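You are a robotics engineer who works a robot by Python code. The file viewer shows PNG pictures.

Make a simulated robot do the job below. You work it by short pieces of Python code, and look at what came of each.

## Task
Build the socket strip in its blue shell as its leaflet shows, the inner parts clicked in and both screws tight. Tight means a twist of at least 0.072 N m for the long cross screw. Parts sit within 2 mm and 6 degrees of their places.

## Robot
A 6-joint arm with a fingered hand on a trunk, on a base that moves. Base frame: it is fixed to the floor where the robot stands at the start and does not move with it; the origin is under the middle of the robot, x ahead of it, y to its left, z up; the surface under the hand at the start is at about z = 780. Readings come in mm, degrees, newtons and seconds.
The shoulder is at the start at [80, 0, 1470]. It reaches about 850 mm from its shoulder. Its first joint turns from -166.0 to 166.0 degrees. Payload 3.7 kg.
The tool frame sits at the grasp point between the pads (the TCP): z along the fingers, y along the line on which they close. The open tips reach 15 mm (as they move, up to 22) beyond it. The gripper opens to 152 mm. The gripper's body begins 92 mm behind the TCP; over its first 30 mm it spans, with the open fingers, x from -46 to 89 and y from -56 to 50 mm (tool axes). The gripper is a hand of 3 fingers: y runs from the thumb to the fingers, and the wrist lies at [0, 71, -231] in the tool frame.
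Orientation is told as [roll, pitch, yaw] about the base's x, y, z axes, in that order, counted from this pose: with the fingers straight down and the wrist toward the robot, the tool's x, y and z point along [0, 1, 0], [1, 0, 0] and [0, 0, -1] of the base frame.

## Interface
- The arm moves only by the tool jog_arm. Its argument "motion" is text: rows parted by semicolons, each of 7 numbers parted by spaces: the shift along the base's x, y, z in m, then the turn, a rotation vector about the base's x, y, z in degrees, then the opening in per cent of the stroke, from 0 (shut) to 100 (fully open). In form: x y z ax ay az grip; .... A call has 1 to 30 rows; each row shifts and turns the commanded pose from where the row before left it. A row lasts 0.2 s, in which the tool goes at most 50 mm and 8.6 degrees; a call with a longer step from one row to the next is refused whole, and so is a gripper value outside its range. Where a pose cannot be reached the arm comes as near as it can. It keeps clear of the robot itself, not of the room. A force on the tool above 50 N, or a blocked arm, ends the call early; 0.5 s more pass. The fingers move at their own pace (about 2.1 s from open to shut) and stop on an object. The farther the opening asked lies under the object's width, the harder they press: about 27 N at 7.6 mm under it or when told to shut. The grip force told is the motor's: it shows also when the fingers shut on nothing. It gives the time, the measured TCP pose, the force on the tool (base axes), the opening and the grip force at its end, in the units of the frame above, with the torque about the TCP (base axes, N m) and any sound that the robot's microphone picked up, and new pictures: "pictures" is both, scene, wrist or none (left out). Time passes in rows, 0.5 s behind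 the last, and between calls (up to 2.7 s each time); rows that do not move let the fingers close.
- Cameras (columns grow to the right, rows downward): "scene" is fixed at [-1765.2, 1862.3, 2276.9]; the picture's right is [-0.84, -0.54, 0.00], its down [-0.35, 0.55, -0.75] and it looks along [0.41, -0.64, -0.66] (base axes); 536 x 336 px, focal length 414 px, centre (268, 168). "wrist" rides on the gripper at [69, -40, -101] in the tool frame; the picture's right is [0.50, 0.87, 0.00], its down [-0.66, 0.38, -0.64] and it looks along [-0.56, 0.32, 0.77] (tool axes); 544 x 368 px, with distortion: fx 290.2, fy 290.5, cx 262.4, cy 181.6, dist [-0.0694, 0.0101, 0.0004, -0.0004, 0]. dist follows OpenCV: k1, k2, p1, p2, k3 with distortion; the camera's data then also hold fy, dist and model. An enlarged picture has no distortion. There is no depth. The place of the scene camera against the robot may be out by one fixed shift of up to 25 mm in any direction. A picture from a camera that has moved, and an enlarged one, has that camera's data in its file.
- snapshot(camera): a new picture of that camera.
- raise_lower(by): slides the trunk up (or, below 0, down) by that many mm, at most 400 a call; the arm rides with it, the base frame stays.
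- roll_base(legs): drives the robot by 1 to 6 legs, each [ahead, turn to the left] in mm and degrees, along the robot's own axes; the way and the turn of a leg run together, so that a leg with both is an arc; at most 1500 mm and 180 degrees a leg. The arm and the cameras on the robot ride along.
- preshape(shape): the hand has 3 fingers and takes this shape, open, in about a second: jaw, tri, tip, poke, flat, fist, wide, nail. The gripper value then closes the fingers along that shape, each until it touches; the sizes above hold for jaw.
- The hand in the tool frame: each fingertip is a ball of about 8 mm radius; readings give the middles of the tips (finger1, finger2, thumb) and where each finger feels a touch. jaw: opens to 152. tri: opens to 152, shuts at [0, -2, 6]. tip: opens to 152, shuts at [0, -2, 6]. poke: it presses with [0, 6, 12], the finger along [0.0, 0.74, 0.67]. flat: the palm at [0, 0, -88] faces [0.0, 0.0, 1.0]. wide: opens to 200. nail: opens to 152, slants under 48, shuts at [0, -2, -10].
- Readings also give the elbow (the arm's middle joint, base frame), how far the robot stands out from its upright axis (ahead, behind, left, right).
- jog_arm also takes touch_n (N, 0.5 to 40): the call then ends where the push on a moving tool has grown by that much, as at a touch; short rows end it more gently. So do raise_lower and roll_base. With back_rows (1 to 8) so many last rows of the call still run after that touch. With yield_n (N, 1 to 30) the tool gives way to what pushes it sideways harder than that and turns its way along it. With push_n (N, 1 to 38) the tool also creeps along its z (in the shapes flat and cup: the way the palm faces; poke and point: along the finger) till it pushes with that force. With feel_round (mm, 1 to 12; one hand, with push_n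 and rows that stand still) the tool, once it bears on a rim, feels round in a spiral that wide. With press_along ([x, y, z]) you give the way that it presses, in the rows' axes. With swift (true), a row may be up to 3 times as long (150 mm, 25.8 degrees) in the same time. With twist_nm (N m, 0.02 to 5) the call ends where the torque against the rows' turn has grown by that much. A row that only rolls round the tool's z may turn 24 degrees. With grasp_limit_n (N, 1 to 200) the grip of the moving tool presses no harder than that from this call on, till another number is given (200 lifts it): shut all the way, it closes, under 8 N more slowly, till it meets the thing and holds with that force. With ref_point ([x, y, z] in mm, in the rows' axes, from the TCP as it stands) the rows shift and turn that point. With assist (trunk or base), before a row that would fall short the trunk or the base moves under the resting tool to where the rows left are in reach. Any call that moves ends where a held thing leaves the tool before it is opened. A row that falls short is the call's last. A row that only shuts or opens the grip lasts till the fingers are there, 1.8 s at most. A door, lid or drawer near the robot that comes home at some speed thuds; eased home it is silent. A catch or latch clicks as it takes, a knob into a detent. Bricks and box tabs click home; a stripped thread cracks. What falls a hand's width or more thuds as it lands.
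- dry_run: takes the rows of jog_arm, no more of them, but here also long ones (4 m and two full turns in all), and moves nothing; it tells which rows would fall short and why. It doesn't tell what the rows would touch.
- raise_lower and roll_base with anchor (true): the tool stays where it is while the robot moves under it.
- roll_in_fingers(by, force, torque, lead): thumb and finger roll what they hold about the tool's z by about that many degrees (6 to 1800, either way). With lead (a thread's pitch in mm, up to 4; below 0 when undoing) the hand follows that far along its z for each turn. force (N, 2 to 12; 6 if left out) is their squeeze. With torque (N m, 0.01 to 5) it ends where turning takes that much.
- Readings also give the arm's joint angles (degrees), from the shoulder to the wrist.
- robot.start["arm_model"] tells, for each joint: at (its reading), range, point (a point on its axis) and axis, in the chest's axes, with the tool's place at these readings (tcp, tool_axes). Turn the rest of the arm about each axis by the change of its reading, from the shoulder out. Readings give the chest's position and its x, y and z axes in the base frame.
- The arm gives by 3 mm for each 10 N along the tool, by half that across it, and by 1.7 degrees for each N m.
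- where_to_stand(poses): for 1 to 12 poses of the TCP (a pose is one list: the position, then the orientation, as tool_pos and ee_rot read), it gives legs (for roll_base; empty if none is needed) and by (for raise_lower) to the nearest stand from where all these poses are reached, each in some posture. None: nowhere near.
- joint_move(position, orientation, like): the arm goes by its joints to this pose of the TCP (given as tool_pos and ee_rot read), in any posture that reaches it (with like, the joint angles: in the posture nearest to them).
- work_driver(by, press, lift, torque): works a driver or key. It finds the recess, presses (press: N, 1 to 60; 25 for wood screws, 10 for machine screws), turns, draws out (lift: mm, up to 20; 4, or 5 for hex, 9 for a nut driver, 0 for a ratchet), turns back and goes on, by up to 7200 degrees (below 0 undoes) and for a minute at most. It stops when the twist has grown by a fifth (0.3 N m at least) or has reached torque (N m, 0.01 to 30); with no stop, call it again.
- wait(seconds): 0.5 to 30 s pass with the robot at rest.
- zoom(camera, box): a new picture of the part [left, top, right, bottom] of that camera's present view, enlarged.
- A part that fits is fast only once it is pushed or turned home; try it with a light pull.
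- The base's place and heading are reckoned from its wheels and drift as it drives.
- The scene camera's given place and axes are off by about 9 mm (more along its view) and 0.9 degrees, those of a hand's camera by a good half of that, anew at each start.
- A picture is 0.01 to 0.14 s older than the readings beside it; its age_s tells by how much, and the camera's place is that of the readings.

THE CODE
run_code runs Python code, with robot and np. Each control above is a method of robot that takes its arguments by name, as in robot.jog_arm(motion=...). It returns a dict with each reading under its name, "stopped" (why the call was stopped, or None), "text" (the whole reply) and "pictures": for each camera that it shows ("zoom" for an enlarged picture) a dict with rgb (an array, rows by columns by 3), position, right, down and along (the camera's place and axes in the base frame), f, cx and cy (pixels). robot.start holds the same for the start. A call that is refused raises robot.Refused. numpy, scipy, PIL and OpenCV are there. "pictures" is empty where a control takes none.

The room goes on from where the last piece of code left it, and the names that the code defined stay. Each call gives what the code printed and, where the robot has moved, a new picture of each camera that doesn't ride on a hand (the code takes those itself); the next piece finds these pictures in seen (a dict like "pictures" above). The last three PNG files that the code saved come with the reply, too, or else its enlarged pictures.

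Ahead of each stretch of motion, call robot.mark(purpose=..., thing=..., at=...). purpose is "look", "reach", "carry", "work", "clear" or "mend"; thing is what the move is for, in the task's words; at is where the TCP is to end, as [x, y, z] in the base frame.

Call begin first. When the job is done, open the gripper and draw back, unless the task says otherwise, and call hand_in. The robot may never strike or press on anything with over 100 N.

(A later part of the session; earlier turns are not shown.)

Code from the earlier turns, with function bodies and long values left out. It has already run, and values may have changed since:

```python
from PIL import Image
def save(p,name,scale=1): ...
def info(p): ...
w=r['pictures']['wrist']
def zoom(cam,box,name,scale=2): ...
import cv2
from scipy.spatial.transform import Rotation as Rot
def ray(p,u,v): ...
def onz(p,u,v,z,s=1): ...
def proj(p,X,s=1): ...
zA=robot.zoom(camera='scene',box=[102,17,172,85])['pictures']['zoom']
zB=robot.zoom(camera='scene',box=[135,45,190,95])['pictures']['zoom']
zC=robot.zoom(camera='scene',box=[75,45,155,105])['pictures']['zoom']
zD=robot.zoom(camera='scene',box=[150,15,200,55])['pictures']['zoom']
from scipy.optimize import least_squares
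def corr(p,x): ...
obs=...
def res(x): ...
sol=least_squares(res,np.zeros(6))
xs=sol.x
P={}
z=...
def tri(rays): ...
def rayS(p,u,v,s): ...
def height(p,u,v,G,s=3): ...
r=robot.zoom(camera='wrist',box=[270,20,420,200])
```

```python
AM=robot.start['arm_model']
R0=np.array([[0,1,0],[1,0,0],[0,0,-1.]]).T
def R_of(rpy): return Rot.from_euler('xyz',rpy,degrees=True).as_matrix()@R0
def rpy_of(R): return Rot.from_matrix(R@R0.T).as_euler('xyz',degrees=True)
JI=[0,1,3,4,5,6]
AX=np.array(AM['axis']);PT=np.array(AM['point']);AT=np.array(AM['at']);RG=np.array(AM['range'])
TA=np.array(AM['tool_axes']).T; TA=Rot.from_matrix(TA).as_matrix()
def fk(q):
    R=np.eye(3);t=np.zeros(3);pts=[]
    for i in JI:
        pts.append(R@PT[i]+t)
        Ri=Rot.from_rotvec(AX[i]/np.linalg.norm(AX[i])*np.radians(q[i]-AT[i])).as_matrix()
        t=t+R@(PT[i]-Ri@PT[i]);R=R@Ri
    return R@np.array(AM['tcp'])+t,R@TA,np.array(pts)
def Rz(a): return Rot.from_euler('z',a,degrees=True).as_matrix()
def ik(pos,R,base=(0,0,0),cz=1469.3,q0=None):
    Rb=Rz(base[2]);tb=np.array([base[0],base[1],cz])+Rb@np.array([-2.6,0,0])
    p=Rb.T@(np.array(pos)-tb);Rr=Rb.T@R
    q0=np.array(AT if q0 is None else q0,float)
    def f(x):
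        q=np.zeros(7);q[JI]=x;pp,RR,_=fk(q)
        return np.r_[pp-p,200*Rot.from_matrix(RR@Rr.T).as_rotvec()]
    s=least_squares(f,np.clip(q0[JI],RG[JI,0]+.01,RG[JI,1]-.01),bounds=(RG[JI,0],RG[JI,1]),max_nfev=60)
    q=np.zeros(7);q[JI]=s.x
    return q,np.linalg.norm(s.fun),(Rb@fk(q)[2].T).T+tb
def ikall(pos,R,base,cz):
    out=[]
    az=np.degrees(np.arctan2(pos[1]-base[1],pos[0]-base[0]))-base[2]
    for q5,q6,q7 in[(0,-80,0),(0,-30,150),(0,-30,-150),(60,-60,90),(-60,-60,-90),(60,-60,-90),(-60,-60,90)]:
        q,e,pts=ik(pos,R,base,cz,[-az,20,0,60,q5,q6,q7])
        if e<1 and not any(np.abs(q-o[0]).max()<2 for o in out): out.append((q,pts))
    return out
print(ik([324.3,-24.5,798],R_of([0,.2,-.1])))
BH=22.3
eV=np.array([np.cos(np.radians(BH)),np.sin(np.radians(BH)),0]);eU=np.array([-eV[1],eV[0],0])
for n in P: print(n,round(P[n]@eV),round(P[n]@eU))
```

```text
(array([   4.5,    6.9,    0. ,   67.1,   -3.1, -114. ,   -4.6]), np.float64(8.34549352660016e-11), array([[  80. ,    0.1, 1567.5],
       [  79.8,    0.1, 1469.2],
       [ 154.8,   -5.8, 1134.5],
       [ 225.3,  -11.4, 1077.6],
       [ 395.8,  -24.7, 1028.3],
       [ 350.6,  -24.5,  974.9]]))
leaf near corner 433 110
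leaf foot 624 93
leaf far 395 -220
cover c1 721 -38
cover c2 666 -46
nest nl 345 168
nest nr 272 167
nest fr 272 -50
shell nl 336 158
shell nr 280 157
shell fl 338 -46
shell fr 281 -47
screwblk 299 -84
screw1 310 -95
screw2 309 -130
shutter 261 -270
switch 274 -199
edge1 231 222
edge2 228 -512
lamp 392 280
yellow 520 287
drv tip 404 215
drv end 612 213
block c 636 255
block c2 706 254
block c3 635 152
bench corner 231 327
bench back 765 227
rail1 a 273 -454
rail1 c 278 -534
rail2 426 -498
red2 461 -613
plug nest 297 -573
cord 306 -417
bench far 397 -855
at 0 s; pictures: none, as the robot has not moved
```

```python
def B(v,u,z=0): return eV*v+eU*u+np.array([0,0,z])
def margin(q): return min(np.min(q[JI]-RG[JI,0]),np.min(RG[JI,1]-q[JI]))
for sv,su in [(76,-30),(130,-200)]:
  sh=B(sv,su); base=(sh[0]-80,sh[1],0)
  print('shoulder',sv,su,base)
  for cz in (1469,1350):
    for n,pos in [('shell',B(308,30,810)),('shell+100',B(308,30,910)),('rail1',B(275,-494,800)),('red2',B(465,-613,790)),('lamp',B(392,280,800)),('drv',B(670,205,990)),('cover',B(705,-145,800))]:
        s=''
        for yaw in (22,112,-68,202):
            o=ikall(pos,R_of([0,0,yaw]),base,cz)
            s+=f' | {yaw}: '+','.join(f'{margin(q):.0f}' for q,_ in o)
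        print(cz,n,s)
```

```text
shoulder 76 -30 (np.float64(1.6996233831895893), np.float64(1.0823765726309205), 0)
1469 shell  | 22:  | 112: 16 | -68: 32 | 202: 24
1469 shell+100  | 22:  | 112:  | -68: 15 | 202: 16
1469 rail1  | 22:  | 112:  | -68:  | 202: 
1469 red2  | 22:  | 112:  | -68:  | 202: 
1469 lamp  | 22:  | 112:  | -68: 38 | 202: 39,8
1469 drv  | 22:  | 112:  | -68:  | 202: 
1469 cover  | 22:  | 112:  | -68:  | 202: 
1350 shell  | 22:  | 112:  | -68: 12 | 202: 14
1350 shell+100  | 22:  | 112:  | -68:  | 202: 5
1350 rail1  | 22:  | 112: 25 | -68:  | 202: 39
1350 red2  | 22:  | 112:  | -68:  | 202: 
1350 lamp  | 22: 3 | 112: 3 | -68: 42 | 202: 42
1350 drv  | 22:  | 112:  | -68:  | 202: 19
1350 cover  | 22:  | 112:  | -68:  | 202: 
shoulder 130 -200 (np.float64(116.16849529595271), np.float64(-135.71264293838578), 0)
1469 shell  | 22: 9 | 112: 5 | -68: 55 | 202: 49
1469 shell+100  | 22:  | 112:  | -68: 36 | 202: 32
1469 rail1  | 22: 19 | 112: 41 | -68: 12 | 202: 46
1469 red2  | 22:  | 112:  | -68:  | 202: 
1469 lamp  | 22:  | 112:  | -68:  | 202: 
1469 drv  | 22:  | 112:  | -68:  | 202: 
1469 cover  | 22:  | 112:  | -68:  | 202: 
1350 shell  | 22:  | 112:  | -68: 32 | 202: 29
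1350 shell+100  | 22:  | 112:  | -68: 15 | 202: 10
1350 rail1  | 22:  | 112: 27 | -68:  | 202: 25
1350 red2  | 22:  | 112: 45 | -68:  | 202: 39
1350 lamp  | 22:  | 112:  | -68: 35 | 202: 12
1350 drv  | 22:  | 112:  | -68:  | 202: 
1350 cover  | 22:  | 112:  | -68:  | 202: 3
at 0 s; pictures: none, as the robot has not moved
```

```python
for sv,su in [(170,-170),(170,-120)]:
  sh=B(sv,su); base=(sh[0]-80,sh[1],0)
  print('shoulder',sv,su,base)
  for cz in (1469,1380):
    for n,pos in [('shell',B(308,30,810)),('shell+100',B(308,30,910)),('shelldrv',B(308,140,990)),('rail1',B(275,-494,800)),('red2',B(465,-613,790)),('lamp',B(392,280,800)),('drv',B(670,205,990)),('cover',B(705,-145,800))]:
        for yaw in (112,-68,202):
            o=ikall(pos,R_of([0,0,yaw]),base,cz)
            for q,pts in o: print(cz,n,yaw,q[JI].round(),'elbow vuz',round(pts[2]@eV),round(pts[2]@eU),round(pts[2][2]))
```

```text
shoulder 170 -170 (np.float64(141.79319924551385), np.float64(-92.77810500565211), 0)
1469 shell 112 [ -85.    3.   74.  -19. -113.  -29.] elbow vuz 195 -120 1130
1469 shell -68 [-65. -16.  93.  35. -54. 118.] elbow vuz 126 -210 1131
1469 shell 202 [-93. -12.  91. -41. -69. -97.] elbow vuz 157 -205 1128
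1469 shell+100 -68 [-65. -18. 118.  29. -72. 131.] elbow vuz 115 -221 1134
1469 shell+100 202 [ -94.  -15.  115.  -38.  -86. -111.] elbow vuz 152 -219 1130
1469 shelldrv -68 [-82.  -1. 119.  19. -83. 154.] elbow vuz 184 -144 1127
1469 shelldrv 202 [-100.    6.  111.  -40. -103. -117.] elbow vuz 184 -103 1133
1469 rail1 112 [  45.   -1.   77.  -23.  -41. -144.] elbow vuz 181 -197 1127
1469 rail1 -68 [  53.   29.   32.   10. -100.   13.] elbow vuz 220 -359 1187
1469 rail1 202 [ 62.   8.  66.  42. -74.  84.] elbow vuz 178 -253 1136
1380 shell -68 [-65. -18. 115.  30. -70. 129.] elbow vuz 115 -221 1045
1380 shell 202 [ -94.  -15.  112.  -38.  -84. -109.] elbow vuz 152 -220 1041
1380 shell+100 -68 [-65. -15. 135.  28. -90. 141.] elbow vuz 129 -207 1041
1380 shell+100 202 [ -94.  -11.  132.  -39. -102. -123.] elbow vuz 159 -200 1038
1380 shelldrv -68 [ -82.    7.  132.   19. -102.  161.] elbow vuz 208 -102 1046
1380 rail1 112 [  45.   -4.  100.  -17.  -60. -153.] elbow vuz 174 -180 1037
1380 rail1 202 [ 62.   5.  91.  40. -90.  98.] elbow vuz 176 -231 1042
1380 red2 112 [  29.   38.   36.  -34.  -45. -123.] elbow vuz 316 -354 1130
1380 lamp -68 [-82.  26.  59.  24. -52. 140.] elbow vuz 261 -13 1089
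1380 lamp 202 [-94.  36.  41. -41. -68. -96.] elbow vuz 242 46 1124
1380 drv -68 [-54.  67.  19.  37. -67. 112.] elbow vuz 449 0 1276
1380 drv 202 [ -63.   57.   39.  -28.  -67. -134.] elbow vuz 400 32 1226
shoulder 170 -120 (np.float64(122.82039126906358), np.float64(-46.517619086363), 0)
1469 shell 112 [ -80.   -4.   83.  -22. -113.  -34.] elbow vuz 175 -111 1126
1469 shell -68 [-52. -20.  97.  40. -60. 105.] elbow vuz 94 -162 1137
1469 shell 202 [ -88.  -20.   96.  -41.  -64. -100.] elbow vuz 135 -194 1136
1469 shell+100 -68 [-52. -24. 121.  35. -77. 118.] elbow vuz 78 -171 1142
1469 shell+100 202 [ -88.  -23.  120.  -37.  -81. -114.] elbow vuz 128 -210 1141
1469 shelldrv -68 [-76.  -8. 127.  22. -85. 149.] elbow vuz 162 -129 1126
1469 shelldrv 202 [ -98.   -2.  121.  -40. -103. -119.] elbow vuz 175 -98 1127
1469 rail1 112 [  48.    7.   67.  -20.  -38. -148.] elbow vuz 196 -194 1135
1469 rail1 202 [ 62.  19.  50.  43. -70.  80.] elbow vuz 183 -263 1157
1469 lamp -68 [-78.  25.  40.  37. -36. 121.] elbow vuz 268 26 1174
1469 drv 202 [ -59.   49.   38.  -28.  -57. -133.] elbow vuz 392 49 1270
1380 shell -68 [-52. -24. 119.  35. -75. 117.] elbow vuz 79 -171 1053
1380 shell 202 [ -88.  -23.  118.  -37.  -79. -112.] elbow vuz 128 -210 1051
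1380 shell+100 -68 [-52. -21. 139.  34. -94. 130.] elbow vuz 93 -163 1048
1380 shell+100 202 [ -88.  -20.  138.  -36.  -98. -126.] elbow vuz 135 -194 1047
1380 shelldrv -68 [ -76.    1.  140.   23. -106.  157.] elbow vuz 194 -85 1039
1380 rail1 112 [  48.    4.   91.  -15.  -58. -157.] elbow vuz 188 -174 1042
1380 rail1 202 [ 62.  13.  79.  40. -88.  96.] elbow vuz 180 -232 1056
1380 lamp -68 [-78.  17.  73.  25. -58. 139.] elbow vuz 245 -8 1065
1380 lamp 202 [ -91.   24.   63.  -39.  -74. -104.] elbow vuz 229 38 1081
1380 drv -68 [-49.  54.  46.  35. -81. 118.] elbow vuz 435 15 1208
1380 drv 202 [ -59.   48.   58.  -24.  -74. -143.] elbow vuz 391 48 1179
at 0 s; pictures: none, as the robot has not moved
```

```python
CAMP=np.array([69,-40,-101.])
Rt0=R_of(robot.start['ee_rot']); tp0=np.array(robot.start['tool_pos'])
CAMR=Rt0.T@np.c_[w['right'],w['down'],w['along']]; CAMP=Rt0.T@(np.array(w['position'])-tp0)
print(np.round(CAMR,4).tolist(),CAMP)
def camat(pos,R):
    M=R@CAMR
    return dict(position=np.array(pos)+R@CAMP,right=M[:,0],down=M[:,1],along=M[:,2],f=290.2,fy=290.5,cx=262.4,cy=181.6,dist=w['dist'])
def lookpose(cam,target,roll=0):
    a=np.array(target,float)-cam;a/=np.linalg.norm(a)
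    d=np.array([0,0,1.])-a*a[2];d/=np.linalg.norm(d); r=np.cross(d,a)
    M=Rot.from_rotvec(a*np.radians(roll)).as_matrix()@np.c_[r,d,a]
    R=Rot.from_matrix(M@CAMR.T).as_matrix(); return cam-R@CAMP,R
L0=np.array([358.6,265.5,780]);L1=np.array([496,-134,780]);LT=np.array([498,313,1045])-L0
def leaf(a,b): return L0+(L1-L0)*a+LT*b
keys=np.array([leaf(.37,.62),leaf(.62,.62),leaf(.87,.62),leaf(.6,.85),leaf(.87,.2),B(308,-40,800),B(308,155,800)])
base0=(0,0,0)
for cv_,cu,cz in [(260,-60,1040),(290,-60,1040),(290,-120,1030),(260,-120,1050),(290,0,1040),(320,-60,1030),(230,-140,1040),(250,-160,1020)]:
  for tg in [leaf(.55,.3),leaf(.4,.3),leaf(.3,.1)]:
    pos,R=lookpose(B(cv_,cu,cz),tg)
    o=ikall(pos,R,base0,1469.3)
    print((cv_,cu,cz),pos.round(),rpy_of(R).round(),[q[JI].round() for q,_ in o], proj(camat(pos,R),keys).round().astype(int).tolist() if o else '')
```

```text
[[0.4999, -0.663, -0.5571], [0.866, 0.3812, 0.3234], [-0.002, -0.6442, 0.7648]] [  69.4  -40.1 -100.6]
(260, -60, 1040) [359.  51. 954.] [-8. -5. 65.] [] 
(260, -60, 1040) [351.  78. 953.] [-8. -4. 82.] [] 
(260, -60, 1040) [326.  88. 937.] [ 1.  1. 96.] [] 
(290, -60, 1040) [381.  57. 948.] [-5. -3. 62.] [] 
(290, -60, 1040) [372.  87. 946.] [-4. -2. 82.] [] 
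(290, -60, 1040) [345.  96. 931.] [ 6.  3. 98.] [] 
(290, -120, 1030) [397.  30. 937.] [-5. -3. 81.] [array([ -17.,    4.,  102.,  -39., -115.,  -76.])] [[359, 305], [221, 305], [84, 300], [229, 407], [108, 145], [390, -60], [679, -56]]
(290, -120, 1030) [384.  59. 941.] [ -6.  -4. 101.] [array([ -22.,   -1.,  109.,  -39., -106.,  -88.])] [[255, 300], [117, 278], [-49, 248], [102, 384], [24, 78], [367, -28], [558, 66]]
(290, -120, 1030) [357.  64. 928.] [  1.   1. 117.] [array([ -28.,   -3.,  107.,  -42., -102.,  -99.])] [[167, 345], [11, 296], [-220, 222], [-50, 429], [-31, 52], [336, 52], [475, 169]]
(260, -120, 1050) [372.  20. 960.] [-6. -3. 81.] [] 
(260, -120, 1050) [360.  45. 962.] [-7. -4. 98.] [array([ -21.,   -5.,  118.,  -39., -110.,  -89.])] [[259, 285], [140, 268], [4, 245], [131, 356], [55, 100], [345, -2], [528, 69]]
(260, -120, 1050) [336.  51. 950.] [ -0.  -0. 112.] [array([ -27.,   -6.,  116.,  -42., -108.,  -99.])] [[185, 327], [56, 291], [-110, 241], [19, 396], [4, 92], [316, 64], [460, 157]]
(290, 0, 1040) [362.  87. 954.] [-8. -5. 47.] [] 
(290, 0, 1040) [358. 115. 948.] [-5. -3. 63.] [] 
(290, 0, 1040) [333. 128. 930.] [ 6.  4. 76.] [] 
(320, -60, 1030) [403.  63. 933.] [-2. -1. 58.] [] 
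(320, -60, 1030) [394.  96. 930.] [-1. -0. 82.] [] 
(320, -60, 1030) [364. 106. 917.] [  9.   5. 102.] [] 
(230, -140, 1040) [356.   1. 959.] [-11.  -6.  87.] [array([ -12.,   -8.,  120.,  -38., -108.,  -84.])] [[332, 283], [226, 279], [114, 272], [230, 354], [131, 142], [386, 1], [601, 29]]
(230, -140, 1040) [344.  24. 962.] [-12.  -7. 101.] [array([ -15.,  -13.,  125.,  -35., -101.,  -91.])] [[257, 276], [151, 262], [24, 243], [144, 339], [64, 102], [350, 16], [515, 86]]
(230, -140, 1040) [321.  29. 948.] [ -5.  -3. 113.] [array([ -21.,  -13.,  123.,  -38., -100., -100.])] [[193, 318], [77, 292], [-74, 253], [52, 382], [14, 105], [316, 77], [451, 161]]
(250, -160, 1020) [378.  -0. 941.] [-12.  -6.  92.] [array([ -10.,   -7.,  115.,  -35., -100.,  -87.])] [[330, 294], [217, 287], [90, 276], [217, 370], [116, 128], [418, -6], [621, 48]]
(250, -160, 1020) [364.  23. 945.] [-14.  -8. 108.] [array([-11., -12., 120., -31., -92., -96.])] [[251, 282], [138, 265], [-10, 240], [127, 349], [45, 77], [377, 13], [524, 102]]
(250, -160, 1020) [340.  27. 931.] [ -7.  -4. 119.] [array([ -16.,  -13.,  119.,  -34.,  -90., -105.])] [[182, 325], [56, 294], [-129, 245], [23, 395], [-8, 75], [337, 79], [452, 176]]
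at 0 s; pictures: none, as the robot has not moved
```

```python
from scipy.spatial.transform import Slerp
S=dict(robot.start); LOG=[]
def upd(r):
    global S
    for k,v in r.items():
        if k not in('pictures',): S[k]=v
    return r
def cur(): return np.array(S['tool_pos'],float),R_of(S['ee_rot'])
def curbase():
    c=np.array(S['chest position']);a=np.array(S['chest axes'])[0];h=np.degrees(np.arctan2(a[1],a[0]))
    b=c[:2]+2.6*a[:2]; return (b[0],b[1],h),c[2]
GRIP=100.
def plan(wps,step=40,ang=7.5,start=None,smooth=True):
    # wps: (pos,R,grip) ; returns list of poses
    p,R=cur() if start is None else start; g=GRIP; out=[(p,R,g)]
    for wp in wps:
        p1=np.array(wp[0],float);R1=R if wp[1] is None else wp[1]; g1=g if len(wp)<3 or wp[2] is None else wp[2]
        st=wp[3] if len(wp)>3 else step
        rv=Rot.from_matrix(R1@R.T).as_rotvec()
        n=int(max(1,np.ceil(np.linalg.norm(p1-p)/st),np.ceil(np.degrees(np.linalg.norm(rv))/ang)))
        for i in range(1,n+1):
            t=i/n; out.append((p+(p1-p)*t,Rot.from_rotvec(rv*t).as_matrix()@R,g+(g1-g)*t))
        p,R,g=p1,R1,g1
    return out
def rows(pl):
    s=[]
    for a,b in zip(pl[:-1],pl[1:]):
        d=(b[0]-a[0])/1000;rv=np.degrees(Rot.from_matrix(b[1]@a[1].T).as_rotvec())
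        s.append(' '.join(f'{x:.5f}' for x in d)+' '+' '.join(f'{x:.3f}' for x in rv)+f' {np.clip(b[2],0,100):.2f}')
    return s
def check(pl,base=None,cz=None,q=None,verbose=True):
    b,c=curbase(); base=b if base is None else base; cz=c if cz is None else cz
    q=np.array(S['joint angles'] if q is None else q,float);worst=0;mm=999
    for p,R,g in pl:
        q,e,pts=ik(p,R,base,cz,q);worst=max(worst,e);mm=min(mm,margin(q))
        if verbose: print(p.round(),rpy_of(R).round(),q[JI].round(),'ERR %.1f'%e if e>.5 else '','wr',[round(pts[4]@eV),round(pts[4]@eU),round(pts[4][2])],'el',[round(pts[2]@eV),round(pts[2]@eU),round(pts[2][2])])
    print('rows',len(pl)-1,'worst',round(worst,1),'margin',round(mm,1),'q end',q[JI].round()); return q
def show(r):
    print({k:r[k] for k in('stopped','time_s','tool_pos','ee_rot','force','ft_torque','grip_width','grip_force','joint angles') if k in r})
    for l in r['text'].split('\n'):
        if not any(l.startswith(k) for k in('time_s','tool_pos','ee_rot','force:','ft_torque','grip_','joint angles','elbow','trunk travel','robot x','stands out','chest','shape')): print('  ',l)
def run(pl,**kw):
    global GRIP
    rs=rows(pl)
    for i in range(0,len(rs),30):
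        r=upd(robot.jog_arm(motion='; '.join(rs[i:i+30]),**kw))
        if r['stopped']: break
    GRIP=pl[-1][2]; show(r); return r
SH={}
def shot(name,tiles=None,scale=2):
    r=robot.snapshot(camera='wrist');p=r['pictures']['wrist'];p['tp']=np.array(S['tool_pos']);p['rpy']=np.array(S['ee_rot']);SH[name]=p
    if scale: save(p,name+'.png',scale)
    return p
pl=plan([((334,-22,850),R_of([0,-9,6])),((365,0,900),R_of([-8,-10,48])),((390,30,935),R_of([-7,-4,88]))])
check(pl); print(robot.dry_run(motion='; '.join(rows(pl)))['text'])
```

```text
[324. -24. 798.] [-0.  0. -0.] [   4.    7.   67.   -3. -114.   -5.]  wr [357, -173, 1028] el [141, -64, 1134]
[329. -23. 824.] [ 0. -4.  3.] [   4.    2.   80.   -4. -115.   -8.] ERR 8.4 wr [340, -163, 1054] el [113, -50, 1129]
[334. -22. 850.] [ 0. -9.  6.] [   4.   -3.   91.   -6. -115.  -11.] ERR 14.6 wr [321, -153, 1081] el [88, -37, 1126]
[339. -18. 858.] [ -1. -10.  13.] [   2.   -4.   93.   -9. -115.  -17.] ERR 15.9 wr [325, -143, 1089] el [86, -36, 1126]
[344. -15. 867.] [ -3. -10.  20.] [  -0.   -4.   95.  -13. -115.  -22.] ERR 16.3 wr [328, -133, 1097] el [85, -35, 1126]
[350. -11. 875.] [ -4. -10.  27.] [  -2.   -4.   97.  -16. -115.  -28.] ERR 15.6 wr [332, -124, 1106] el [85, -34, 1126]
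[355.  -7. 883.] [ -5. -10.  34.] [  -4.   -4.   99.  -20. -115.  -33.] ERR 13.9 wr [336, -115, 1115] el [85, -34, 1126]
[360.  -4. 892.] [ -7. -10.  41.] [  -6.   -4.  101.  -23. -115.  -39.] ERR 11.2 wr [340, -107, 1124] el [86, -34, 1126]
[365.   0. 900.] [ -8. -10.  48.] [  -8.   -3.  103.  -26. -115.  -45.] ERR 7.5 wr [344, -98, 1133] el [88, -34, 1126]
[369.   5. 906.] [-8. -9. 55.] [ -10.   -3.  103.  -29. -115.  -51.] ERR 5.0 wr [350, -91, 1140] el [93, -34, 1127]
[373.  10. 912.] [-8. -8. 61.] [ -12.   -2.  104.  -32. -115.  -57.] ERR 1.7 wr [357, -83, 1147] el [98, -35, 1127]
[378.  15. 918.] [-8. -7. 68.] [ -13.   -1.  104.  -34. -114.  -63.]  wr [362, -76, 1153] el [102, -35, 1127]
[382.  20. 923.] [-8. -6. 75.] [ -14.   -1.  105.  -36. -113.  -69.]  wr [365, -70, 1158] el [105, -34, 1128]
[386.  25. 929.] [-7. -5. 81.] [ -16.   -0.  106.  -37. -111.  -75.]  wr [367, -64, 1163] el [107, -34, 1128]
[390.  30. 935.] [-7. -4. 88.] [ -17.    0.  106.  -38. -109.  -81.]  wr [369, -59, 1168] el [109, -34, 1128]
rows 14 worst 16.3 margin 0.0 q end [ -17.    0.  106.  -38. -109.  -81.]
would fall short: row 1, 2, 3, 4, 6 (row 1: joint 5 at its end (1 is at the shoulder); short by 16.0 mm and 3.0 degrees; another posture of the arm reaches the last pose; with assist the robot looks for a place from which the rows are in reach)
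fingertips at the last pose, as now bent (base frame): [[322.0, 76.0, 922.0], [467.0, 70.0, 940.0], [390.0, -53.0, 922.0]]
at 0 s; pictures: scene
```

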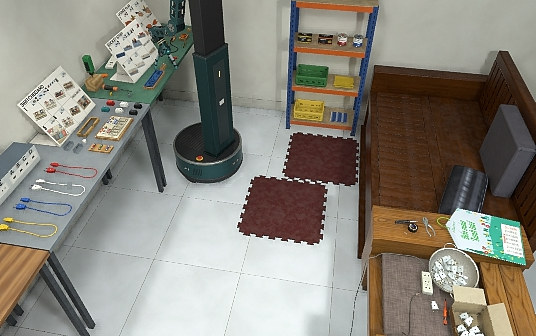

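```python
def tips(p,R,ft=None):
    ft=np.array(S['fingertips'] if ft is None else ft); return p+ft@R.T
pl=plan([((330,-22,855),R_of([0,-20,5])),((360,-3,900),R_of([-9,-17,45])),((388,28,935),R_of([-7,-5,88]))])
check(pl)
for p,R,g in pl[::2]: print(tips(p,R).round().tolist())
print(robot.dry_run(motion='; '.join(rows(pl)))['text'])
```

```text
[324. -24. 798.] [-0.  0. -0.] [   4.    7.   67.   -3. -114.   -5.]  wr [357, -173, 1028] el [141, -64, 1134]
[326. -24. 817.] [ 0. -7.  2.] [   5.    1.   81.   -4. -115.   -7.]  wr [334, -162, 1054] el [108, -47, 1128]
[328. -23. 836.] [  0. -13.   3.] [   5.   -5.   92.   -4. -113.   -9.]  wr [310, -152, 1077] el [79, -33, 1126]
[330. -22. 855.] [  0. -20.   5.] [   6.  -10.  101.   -4. -111.  -11.]  wr [285, -142, 1096] el [53, -19, 1127]
[335. -19. 862.] [ -2. -20.  12.] [   4.   -9.  102.   -7. -112.  -16.]  wr [292, -136, 1103] el [55, -21, 1127]
[340. -16. 870.] [ -3. -20.  18.] [   2.   -9.  103.  -10. -112.  -21.]  wr [299, -130, 1111] el [58, -23, 1127]
[345. -12. 878.] [ -5. -19.  25.] [  -0.   -8.  104.  -13. -113.  -26.]  wr [304, -124, 1118] el [60, -25, 1126]
[350.  -9. 885.] [ -6. -19.  32.] [  -2.   -8.  105.  -16. -113.  -31.]  wr [310, -118, 1125] el [62, -26, 1126]
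[355.  -6. 892.] [ -8. -18.  38.] [  -4.   -7.  106.  -19. -113.  -36.]  wr [315, -112, 1132] el [65, -27, 1126]
[360.  -3. 900.] [ -9. -17.  45.] [  -5.   -7.  107.  -22. -113.  -42.]  wr [319, -106, 1138] el [67, -28, 1126]
[365.   2. 906.] [ -9. -15.  52.] [  -7.   -6.  107.  -25. -113.  -48.]  wr [328, -99, 1144] el [74, -30, 1126]
[369.   7. 912.] [ -9. -13.  60.] [  -9.   -5.  107.  -28. -113.  -55.]  wr [336, -93, 1149] el [80, -32, 1126]
[374.  12. 918.] [ -9. -11.  67.] [ -11.   -4.  107.  -31. -112.  -62.]  wr [344, -86, 1154] el [87, -33, 1126]
[379.  18. 923.] [-9. -9. 74.] [ -12.   -2.  107.  -33. -111.  -68.]  wr [352, -78, 1159] el [94, -33, 1127]
[383.  23. 929.] [-8. -7. 81.] [ -14.   -1.  107.  -35. -110.  -75.]  wr [359, -71, 1164] el [100, -34, 1127]
[388.  28. 935.] [-7. -5. 88.] [ -16.   -0.  107.  -37. -108.  -81.]  wr [365, -64, 1169] el [106, -34, 1128]
rows 15 worst 0.0 margin 0.4 q end [ -16.   -0.  107.  -37. -108.  -81.]
[[366.0, 48.0, 791.0], [366.0, -98.0, 792.0], [241.0, -25.0, 792.0]]
[[366.0, 52.0, 840.0], [374.0, -93.0, 840.0], [248.0, -28.0, 811.0]]
[[362.0, 61.0, 869.0], [390.0, -82.0, 873.0], [260.0, -35.0, 828.0]]
[[354.0, 71.0, 879.0], [412.0, -62.0, 891.0], [276.0, -46.0, 844.0]]
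[[346.0, 77.0, 890.0], [431.0, -39.0, 909.0], [295.0, -55.0, 861.0]]
[[336.0, 81.0, 899.0], [446.0, -12.0, 922.0], [317.0, -61.0, 879.0]]
[[327.0, 81.0, 908.0], [457.0, 20.0, 931.0], [343.0, -62.0, 896.0]]
[[320.0, 77.0, 918.0], [462.0, 52.0, 938.0], [372.0, -59.0, 913.0]]
every row is in reach
fingertips at the last pose, as now bent (base frame): [[320.0, 74.0, 923.0], [465.0, 68.0, 941.0], [388.0, -54.0, 921.0]]
at 0 s; pictures: scene
```

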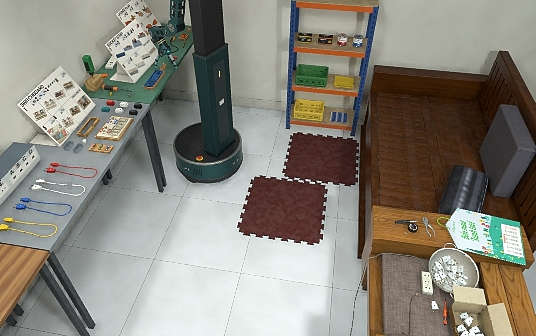

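```python
import time,pickle
def hires(name,box=(0,0,544,368),k=3,cam='wrist',sv=True):
    W,H=(544,368) if cam=='wrist' else (536,336)
    l,t,r_,b=box; l=max(l,0);t=max(t,0);r_=min(r_,W);b=min(b,H)
    tw,th=W/k,H/k
    nx=int(np.ceil((r_-l-tw)/(tw*0.92)-1e-6))+1 if r_-l>tw else 1; ny=int(np.ceil((b-t-th)/(th*0.92)-1e-6))+1 if b-t>th else 1
    xs_=np.linspace(l,r_-tw,nx) if nx>1 else [np.clip((l+r_-tw)/2,0,W-tw)]; ys_=np.linspace(t,b-th,ny) if ny>1 else [np.clip((t+b-th)/2,0,H-th)]
    T=[]
    for y in ys_:
        for x in xs_:
            T.append(robot.zoom(camera=cam,box=[float(x),float(y),float(x+tw),float(y+th)])['pictures']['zoom'])
    F=(290.2 if cam=='wrist' else 414)*k
    ex=np.array([[(-z['cx'])/z['f'],(-z['cy'])/z['f'],(W-1-z['cx'])/z['f'],(H-1-z['cy'])/z['f']] for z in T])
    x0,y0=ex[:,0].min(),ex[:,1].min();x1,y1=ex[:,2].max(),ex[:,3].max()
    cx,cy=-x0*F,-y0*F;Wb,Hb=int((x1-x0)*F)+1,int((y1-y0)*F)+1
    acc=np.zeros((Hb,Wb,3));wt=np.zeros((Hb,Wb))
    wy=np.minimum(np.arange(H)+1,H-np.arange(H));wx=np.minimum(np.arange(W)+1,W-np.arange(W));w0=np.minimum(np.minimum.outer(wy,wx),15).astype(np.float32)
    for z in T:
        s=F/z['f'];M=np.array([[s,0,cx-s*z['cx']],[0,s,cy-s*z['cy']]])
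        im=cv2.warpAffine(z['rgb'].astype(np.float32),M,(Wb,Hb),flags=cv2.INTER_CUBIC,borderMode=cv2.BORDER_REPLICATE);ww=cv2.warpAffine(w0,M,(Wb,Hb))
        acc+=im*ww[...,None];wt+=ww
    p={k_:T[0][k_] for k_ in('position','right','down','along')}
    for k_ in p: p[k_]=np.mean([z[k_] for z in T],0)
    p.update(f=F,cx=cx,cy=cy,rgb=np.clip(acc/np.maximum(wt,1e-6)[...,None],0,255).astype(np.uint8),tp=np.array(S['tool_pos']),rpy=np.array(S['ee_rot']),cam=cam)
    SH[name]=p
    if sv: save(p,name+'.png')
    print(name,p['rgb'].shape,len(T),'tiles', 'axes spread',np.ptp([z['along'] for z in T],axis=0).max())
    return p
t=time.time();hires('h0',k=3,sv=False);print(time.time()-t)
robot.mark(purpose='look',thing='leaflet and blue shell',at=[388,28,935])
r=run(pl)
hires('h1',k=3)
```

```text
h0 (1209, 1778, 3) 16 tiles axes spread 0.0
28.640676736831665
{'stopped': None, 'time_s': 3.5, 'tool_pos': [389.9, 28.4, 933.7], 'ee_rot': [-7.1, -4.9, 87.9], 'force': [-0.1, -0.2, 0.0], 'ft_torque': [0.0, 0.01, -0.02], 'grip_width': 152.1, 'grip_force': 0.2, 'joint angles': [-15.9, -0.1, 0.0, 106.5, -37.3, -108.3, -80.7]}
   fingertips: [[72.7, 41.9, 6.5], [-73.1, 41.9, 6.0], [-0.5, -83.5, 6.1]]
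   joints allow a turn about the tool's z of: [10.0, -90.0]
h1 (1209, 1778, 3) 16 tiles axes spread 0.0
at 4 s; pictures: scene, h1.png
```

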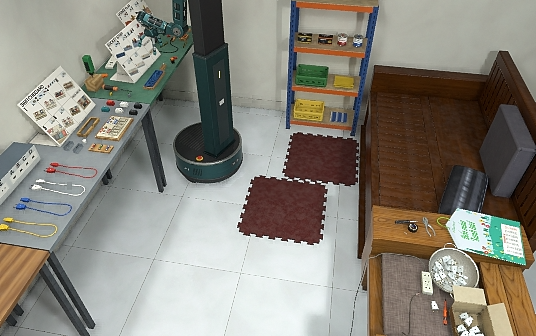

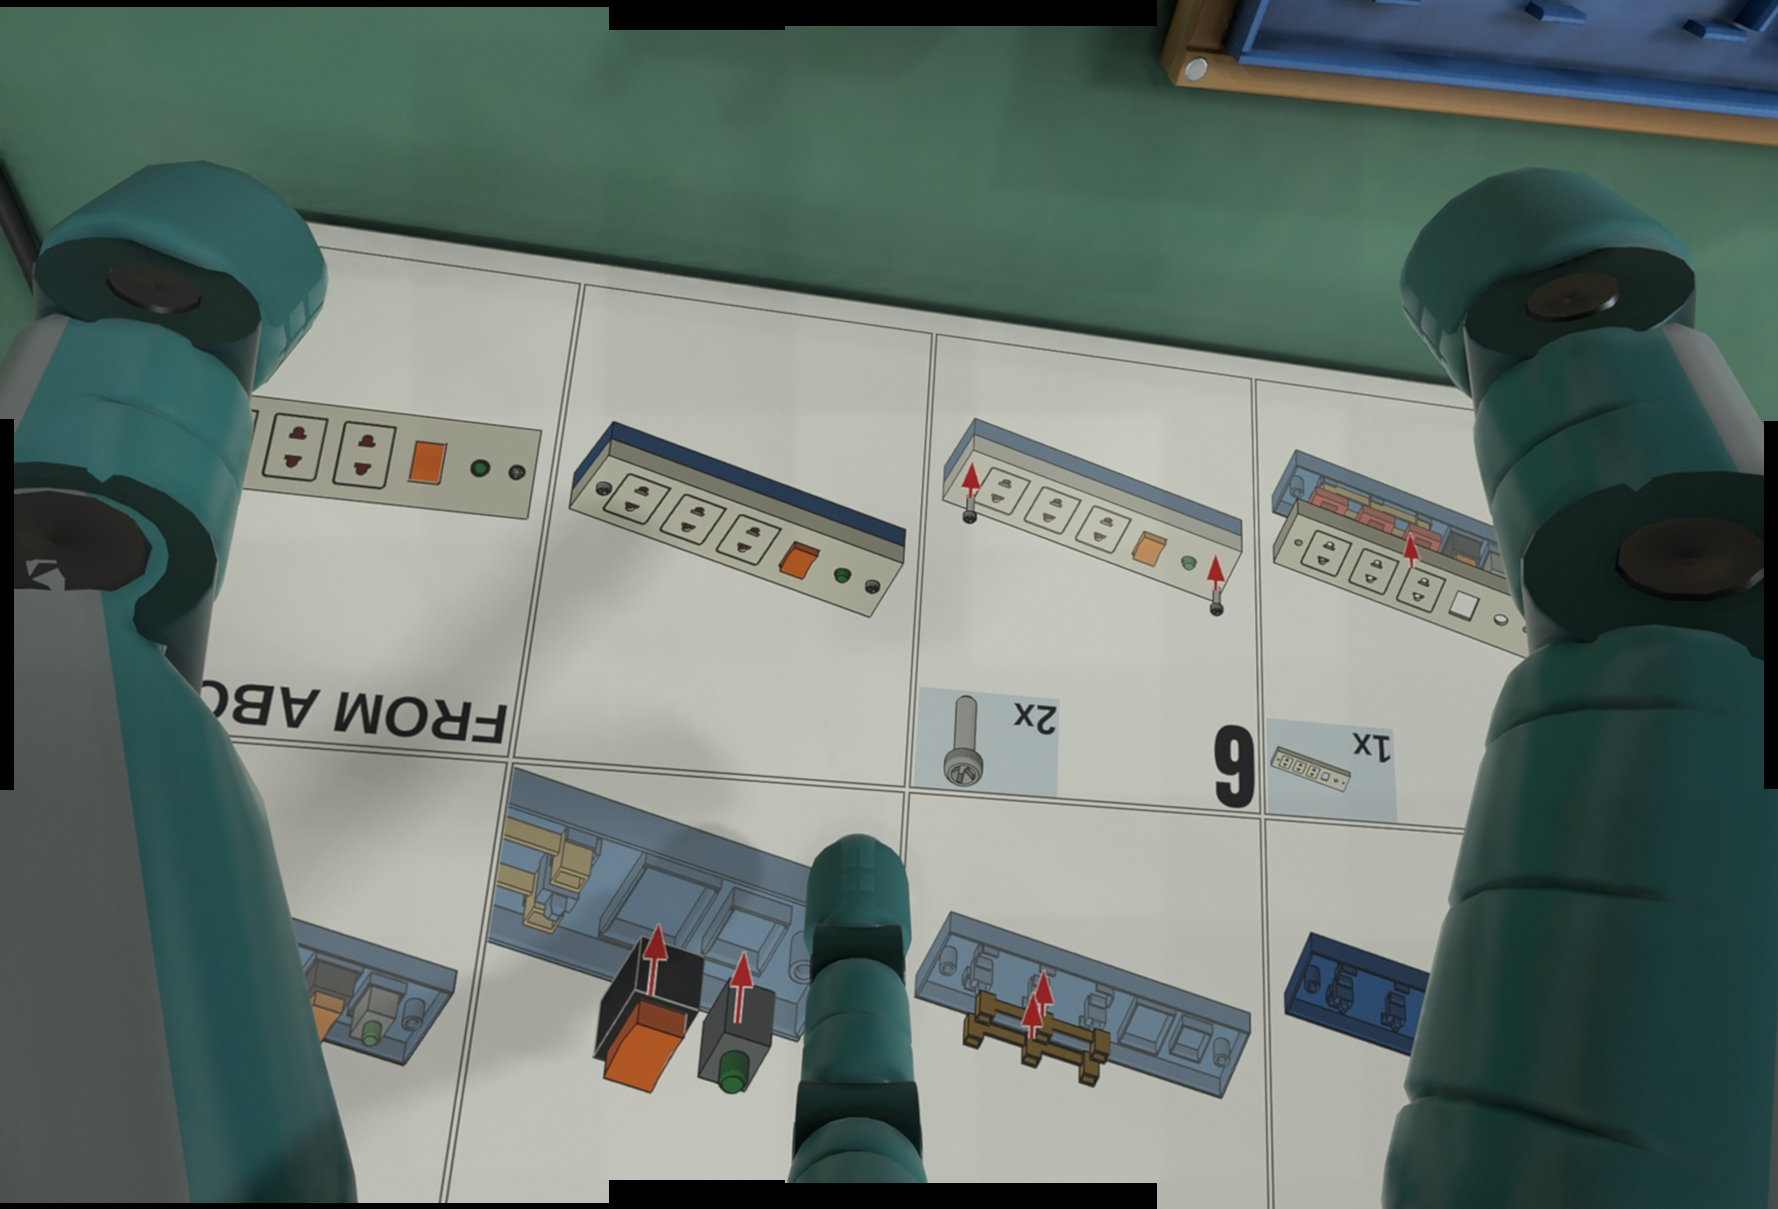

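```python
def zs(cam,box,name,scale=2,rot=False):
    z=robot.zoom(camera=cam,box=box)['pictures']['zoom'];z['tp']=np.array(S['tool_pos']);z['rpy']=np.array(S['ee_rot']);SH[name]=z
    im=Image.fromarray(z['rgb']).resize((z['rgb'].shape[1]*scale,z['rgb'].shape[0]*scale),Image.LANCZOS)
    (im.rotate(180) if rot else im).save(name+'.png');return z
zs('wrist',[280,275,390,345],'a',2,True)
zs('wrist',[140,230,260,345],'b',2,True)
zE=zs('scene',[140,10,205,70],'c',3)
```

```text
at 4 s; pictures: a.png, b.png, c.png
```

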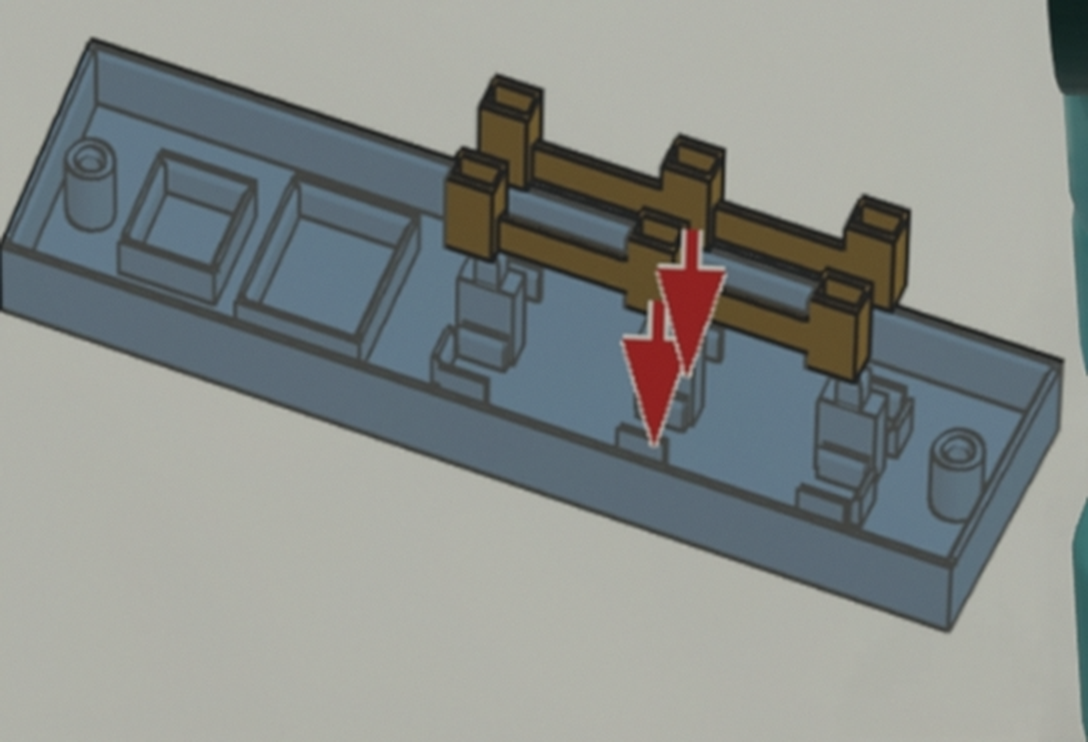

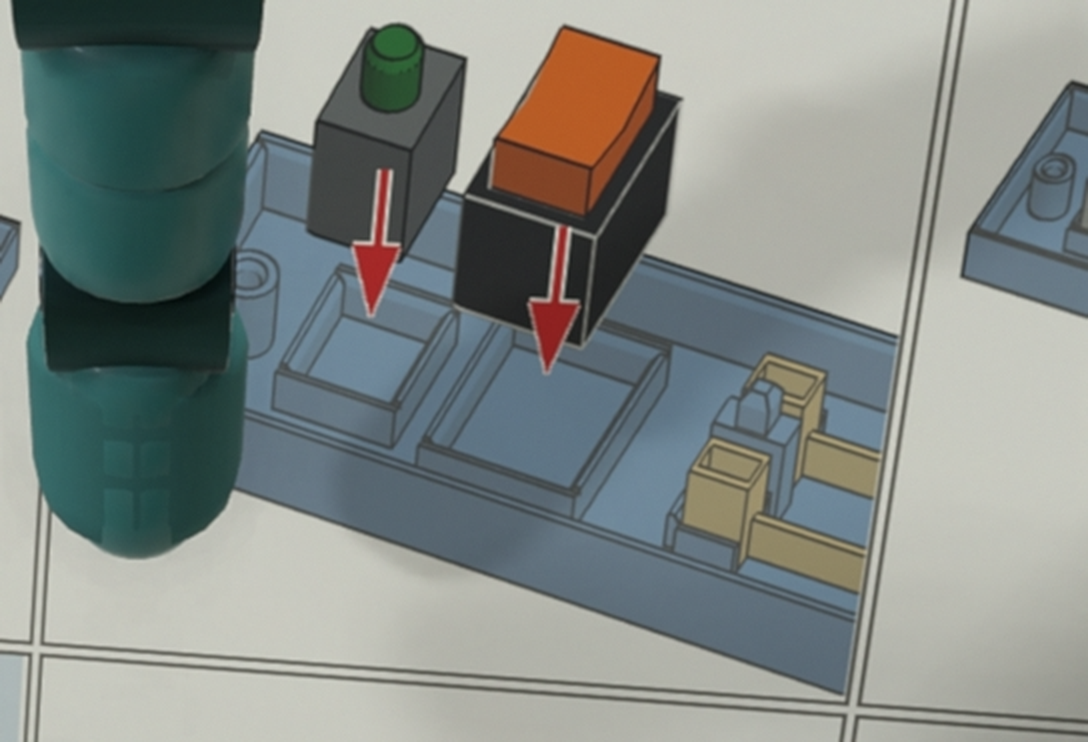

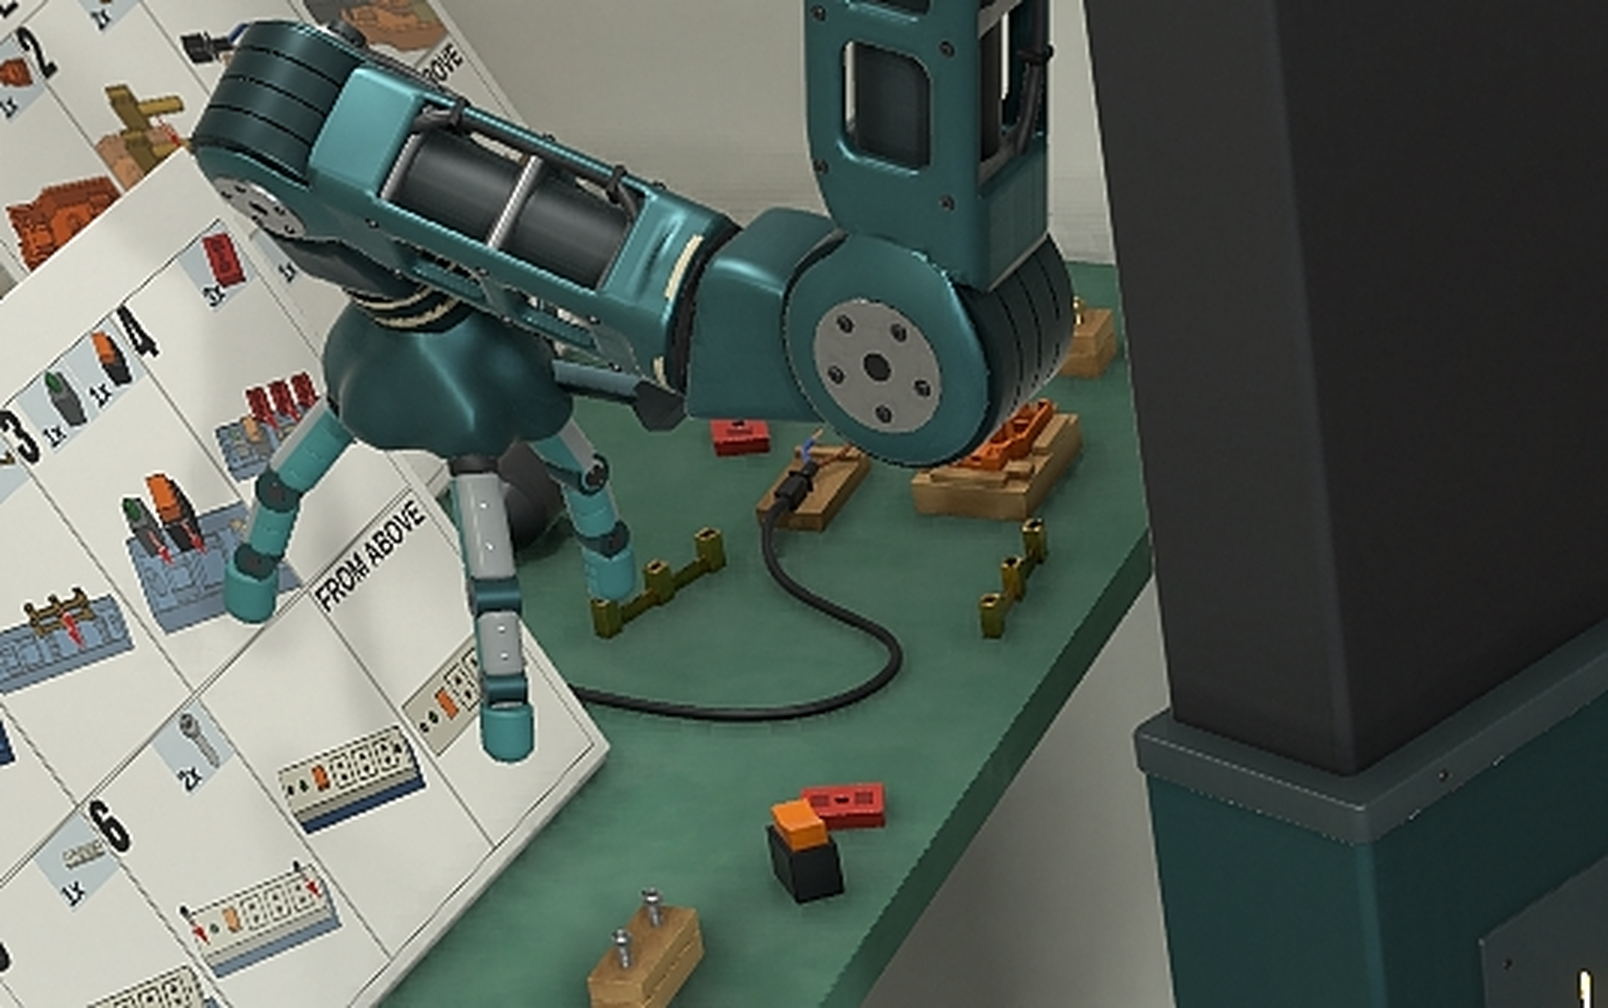

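```python
def lookpose2(cam,target,az):
    a=np.array(target,float)-cam;a/=np.linalg.norm(a)
    h=np.array([np.cos(np.radians(az)),np.sin(np.radians(az)),0])
    d=h+np.array([0,0,.5]);d=d-a*(a@d);d/=np.linalg.norm(d); r=np.cross(d,a)
    R=Rot.from_matrix(np.c_[r,d,a]@CAMR.T).as_matrix(); return cam-R@CAMP,R
keys=np.array([B(280,-46,803),B(338,-46,803),B(280,158,803),B(338,158,803),B(310,-95,815),B(310,-130,815),B(392,280,790)])
b,cz=curbase()
for c,t,az in [((300,-110,960),(308,10,790),100),((300,-70,960),(320,30,790),95),((300,0,975),(325,40,790),95),((290,10,975),(330,50,790),90),((290,20,960),(330,55,790),80),((280,30,975),(330,55,790),70)]:
    pos,R=lookpose2(B(*c),B(*t),az)
    q,e,pts=ik(pos,R,b,cz,S['joint angles'])
    print(pos.round(),rpy_of(R).round(),q[JI].round(),round(e,1),proj(camat(pos,R),keys).round().astype(int).tolist(),[[round(x@eV),round(x@eU),round(x[2])] for x in tips(pos,R)])
```

```text
[296.  80. 853.] [  7.  -1. 162.] [ -38.  -15.  103.  -37.  -71. -120.] 0.0 [[295, 107], [196, 127], [318, 304], [260, 314], [221, 27], [200, -67], [235, 360]] [[226, -68, 856], [318, 44, 840], [368, -92, 845]]
[292. 111. 848.] [  9.   2. 157.] [ -49.  -10.   96.  -43.  -82. -106.] 0.0 [[298, 51], [191, 85], [348, 298], [283, 313], [205, -45], [171, -154], [262, 372]] [[231, -29, 852], [334, 71, 828], [371, -68, 845]]
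[283. 142. 850.] [ 21.  16. 156.] [-66.   2.  75. -55. -99. -93.] 0.0 [[288, 17], [190, 54], [377, 323], [297, 343], [200, -66], [175, -138], [278, 447]] [[234, 9, 858], [342, 92, 807], [371, -37, 867]]
[279. 151. 851.] [ 18.  17. 149.] [ -66.    4.   73.  -54. -103.  -87.] 0.0 [[268, -6], [176, 45], [394, 298], [314, 323], [169, -78], [137, -146], [308, 428]] [[232, 28, 855], [351, 99, 811], [363, -33, 870]]
[277. 160. 836.] [ 18.  15. 139.] [ -64.    9.   64.  -49. -105.  -79.] 0.0 [[227, -33], [139, 42], [421, 279], [339, 319], [106, -93], [57, -164], [351, 429]] [[234, 50, 841], [362, 102, 798], [353, -31, 853]]
[271. 159. 851.] [ 19.  17. 129.] [ -62.   12.   63.  -46. -113.  -75.] 0.0 [[195, 0], [132, 79], [428, 248], [358, 299], [85, -28], [38, -75], [394, 410]] [[230, 67, 855], [367, 94, 811], [333, -35, 869]]
at 4 s; pictures: none, as the robot has not moved
```

```python
posC,RC=lookpose2(B(292,-45,985),B(318,35,790),95)
print(posC,rpy_of(RC),proj(camat(posC,RC),keys).round().astype(int).tolist(),[[round(x@eV),round(x@eU),round(x[2])] for x in tips(posC,RC)])
posB,RB=np.array([318,50,895.]),R_of([0,1,122])
print(proj(camat(posB,RB),keys).round().astype(int).tolist())
pl=plan([(posB,RB),(posC,RC)]);check(pl,verbose=False)
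robot.mark(purpose='look',thing='blue shell',at=posC.round().tolist())
r=run(plan([(posB,RB)]))
hires('h2',k=3)
```

```text
[283.9 116.8 865.6] [ 14.5   8.6 156. ] [[283, 50], [190, 81], [348, 303], [283, 318], [200, -31], [173, -110], [265, 392]] [[225, -18, 871], [331, 76, 836], [364, -61, 872]]
[[327, 82], [271, 138], [466, 216], [415, 245], [242, 75], [194, 38], [423, 292]]
rows 10 worst 0.0 margin 6.8 q end [ -58.   -8.   94.  -50.  -93. -102.]
{'stopped': None, 'time_s': 5.0, 'tool_pos': [315.4, 51.9, 895.1], 'ee_rot': [0.0, 1.0, 122.2], 'force': [0.1, -0.1, 0.0], 'ft_torque': [0.03, -0.02, -0.01], 'grip_width': 152.1, 'grip_force': 0.1, 'joint angles': [-30.1, -11.8, 0.0, 108.7, -41.1, -93.8, -96.2]}
   fingertips: [[72.7, 41.9, 6.5], [-73.1, 41.9, 6.0], [-0.5, -83.5, 6.1]]
   joints allow a turn about the tool's z of: [30.0, -60.0]
h2 (1209, 1778, 3) 16 tiles axes spread 0.0
at 5 s; pictures: scene, h2.png
```

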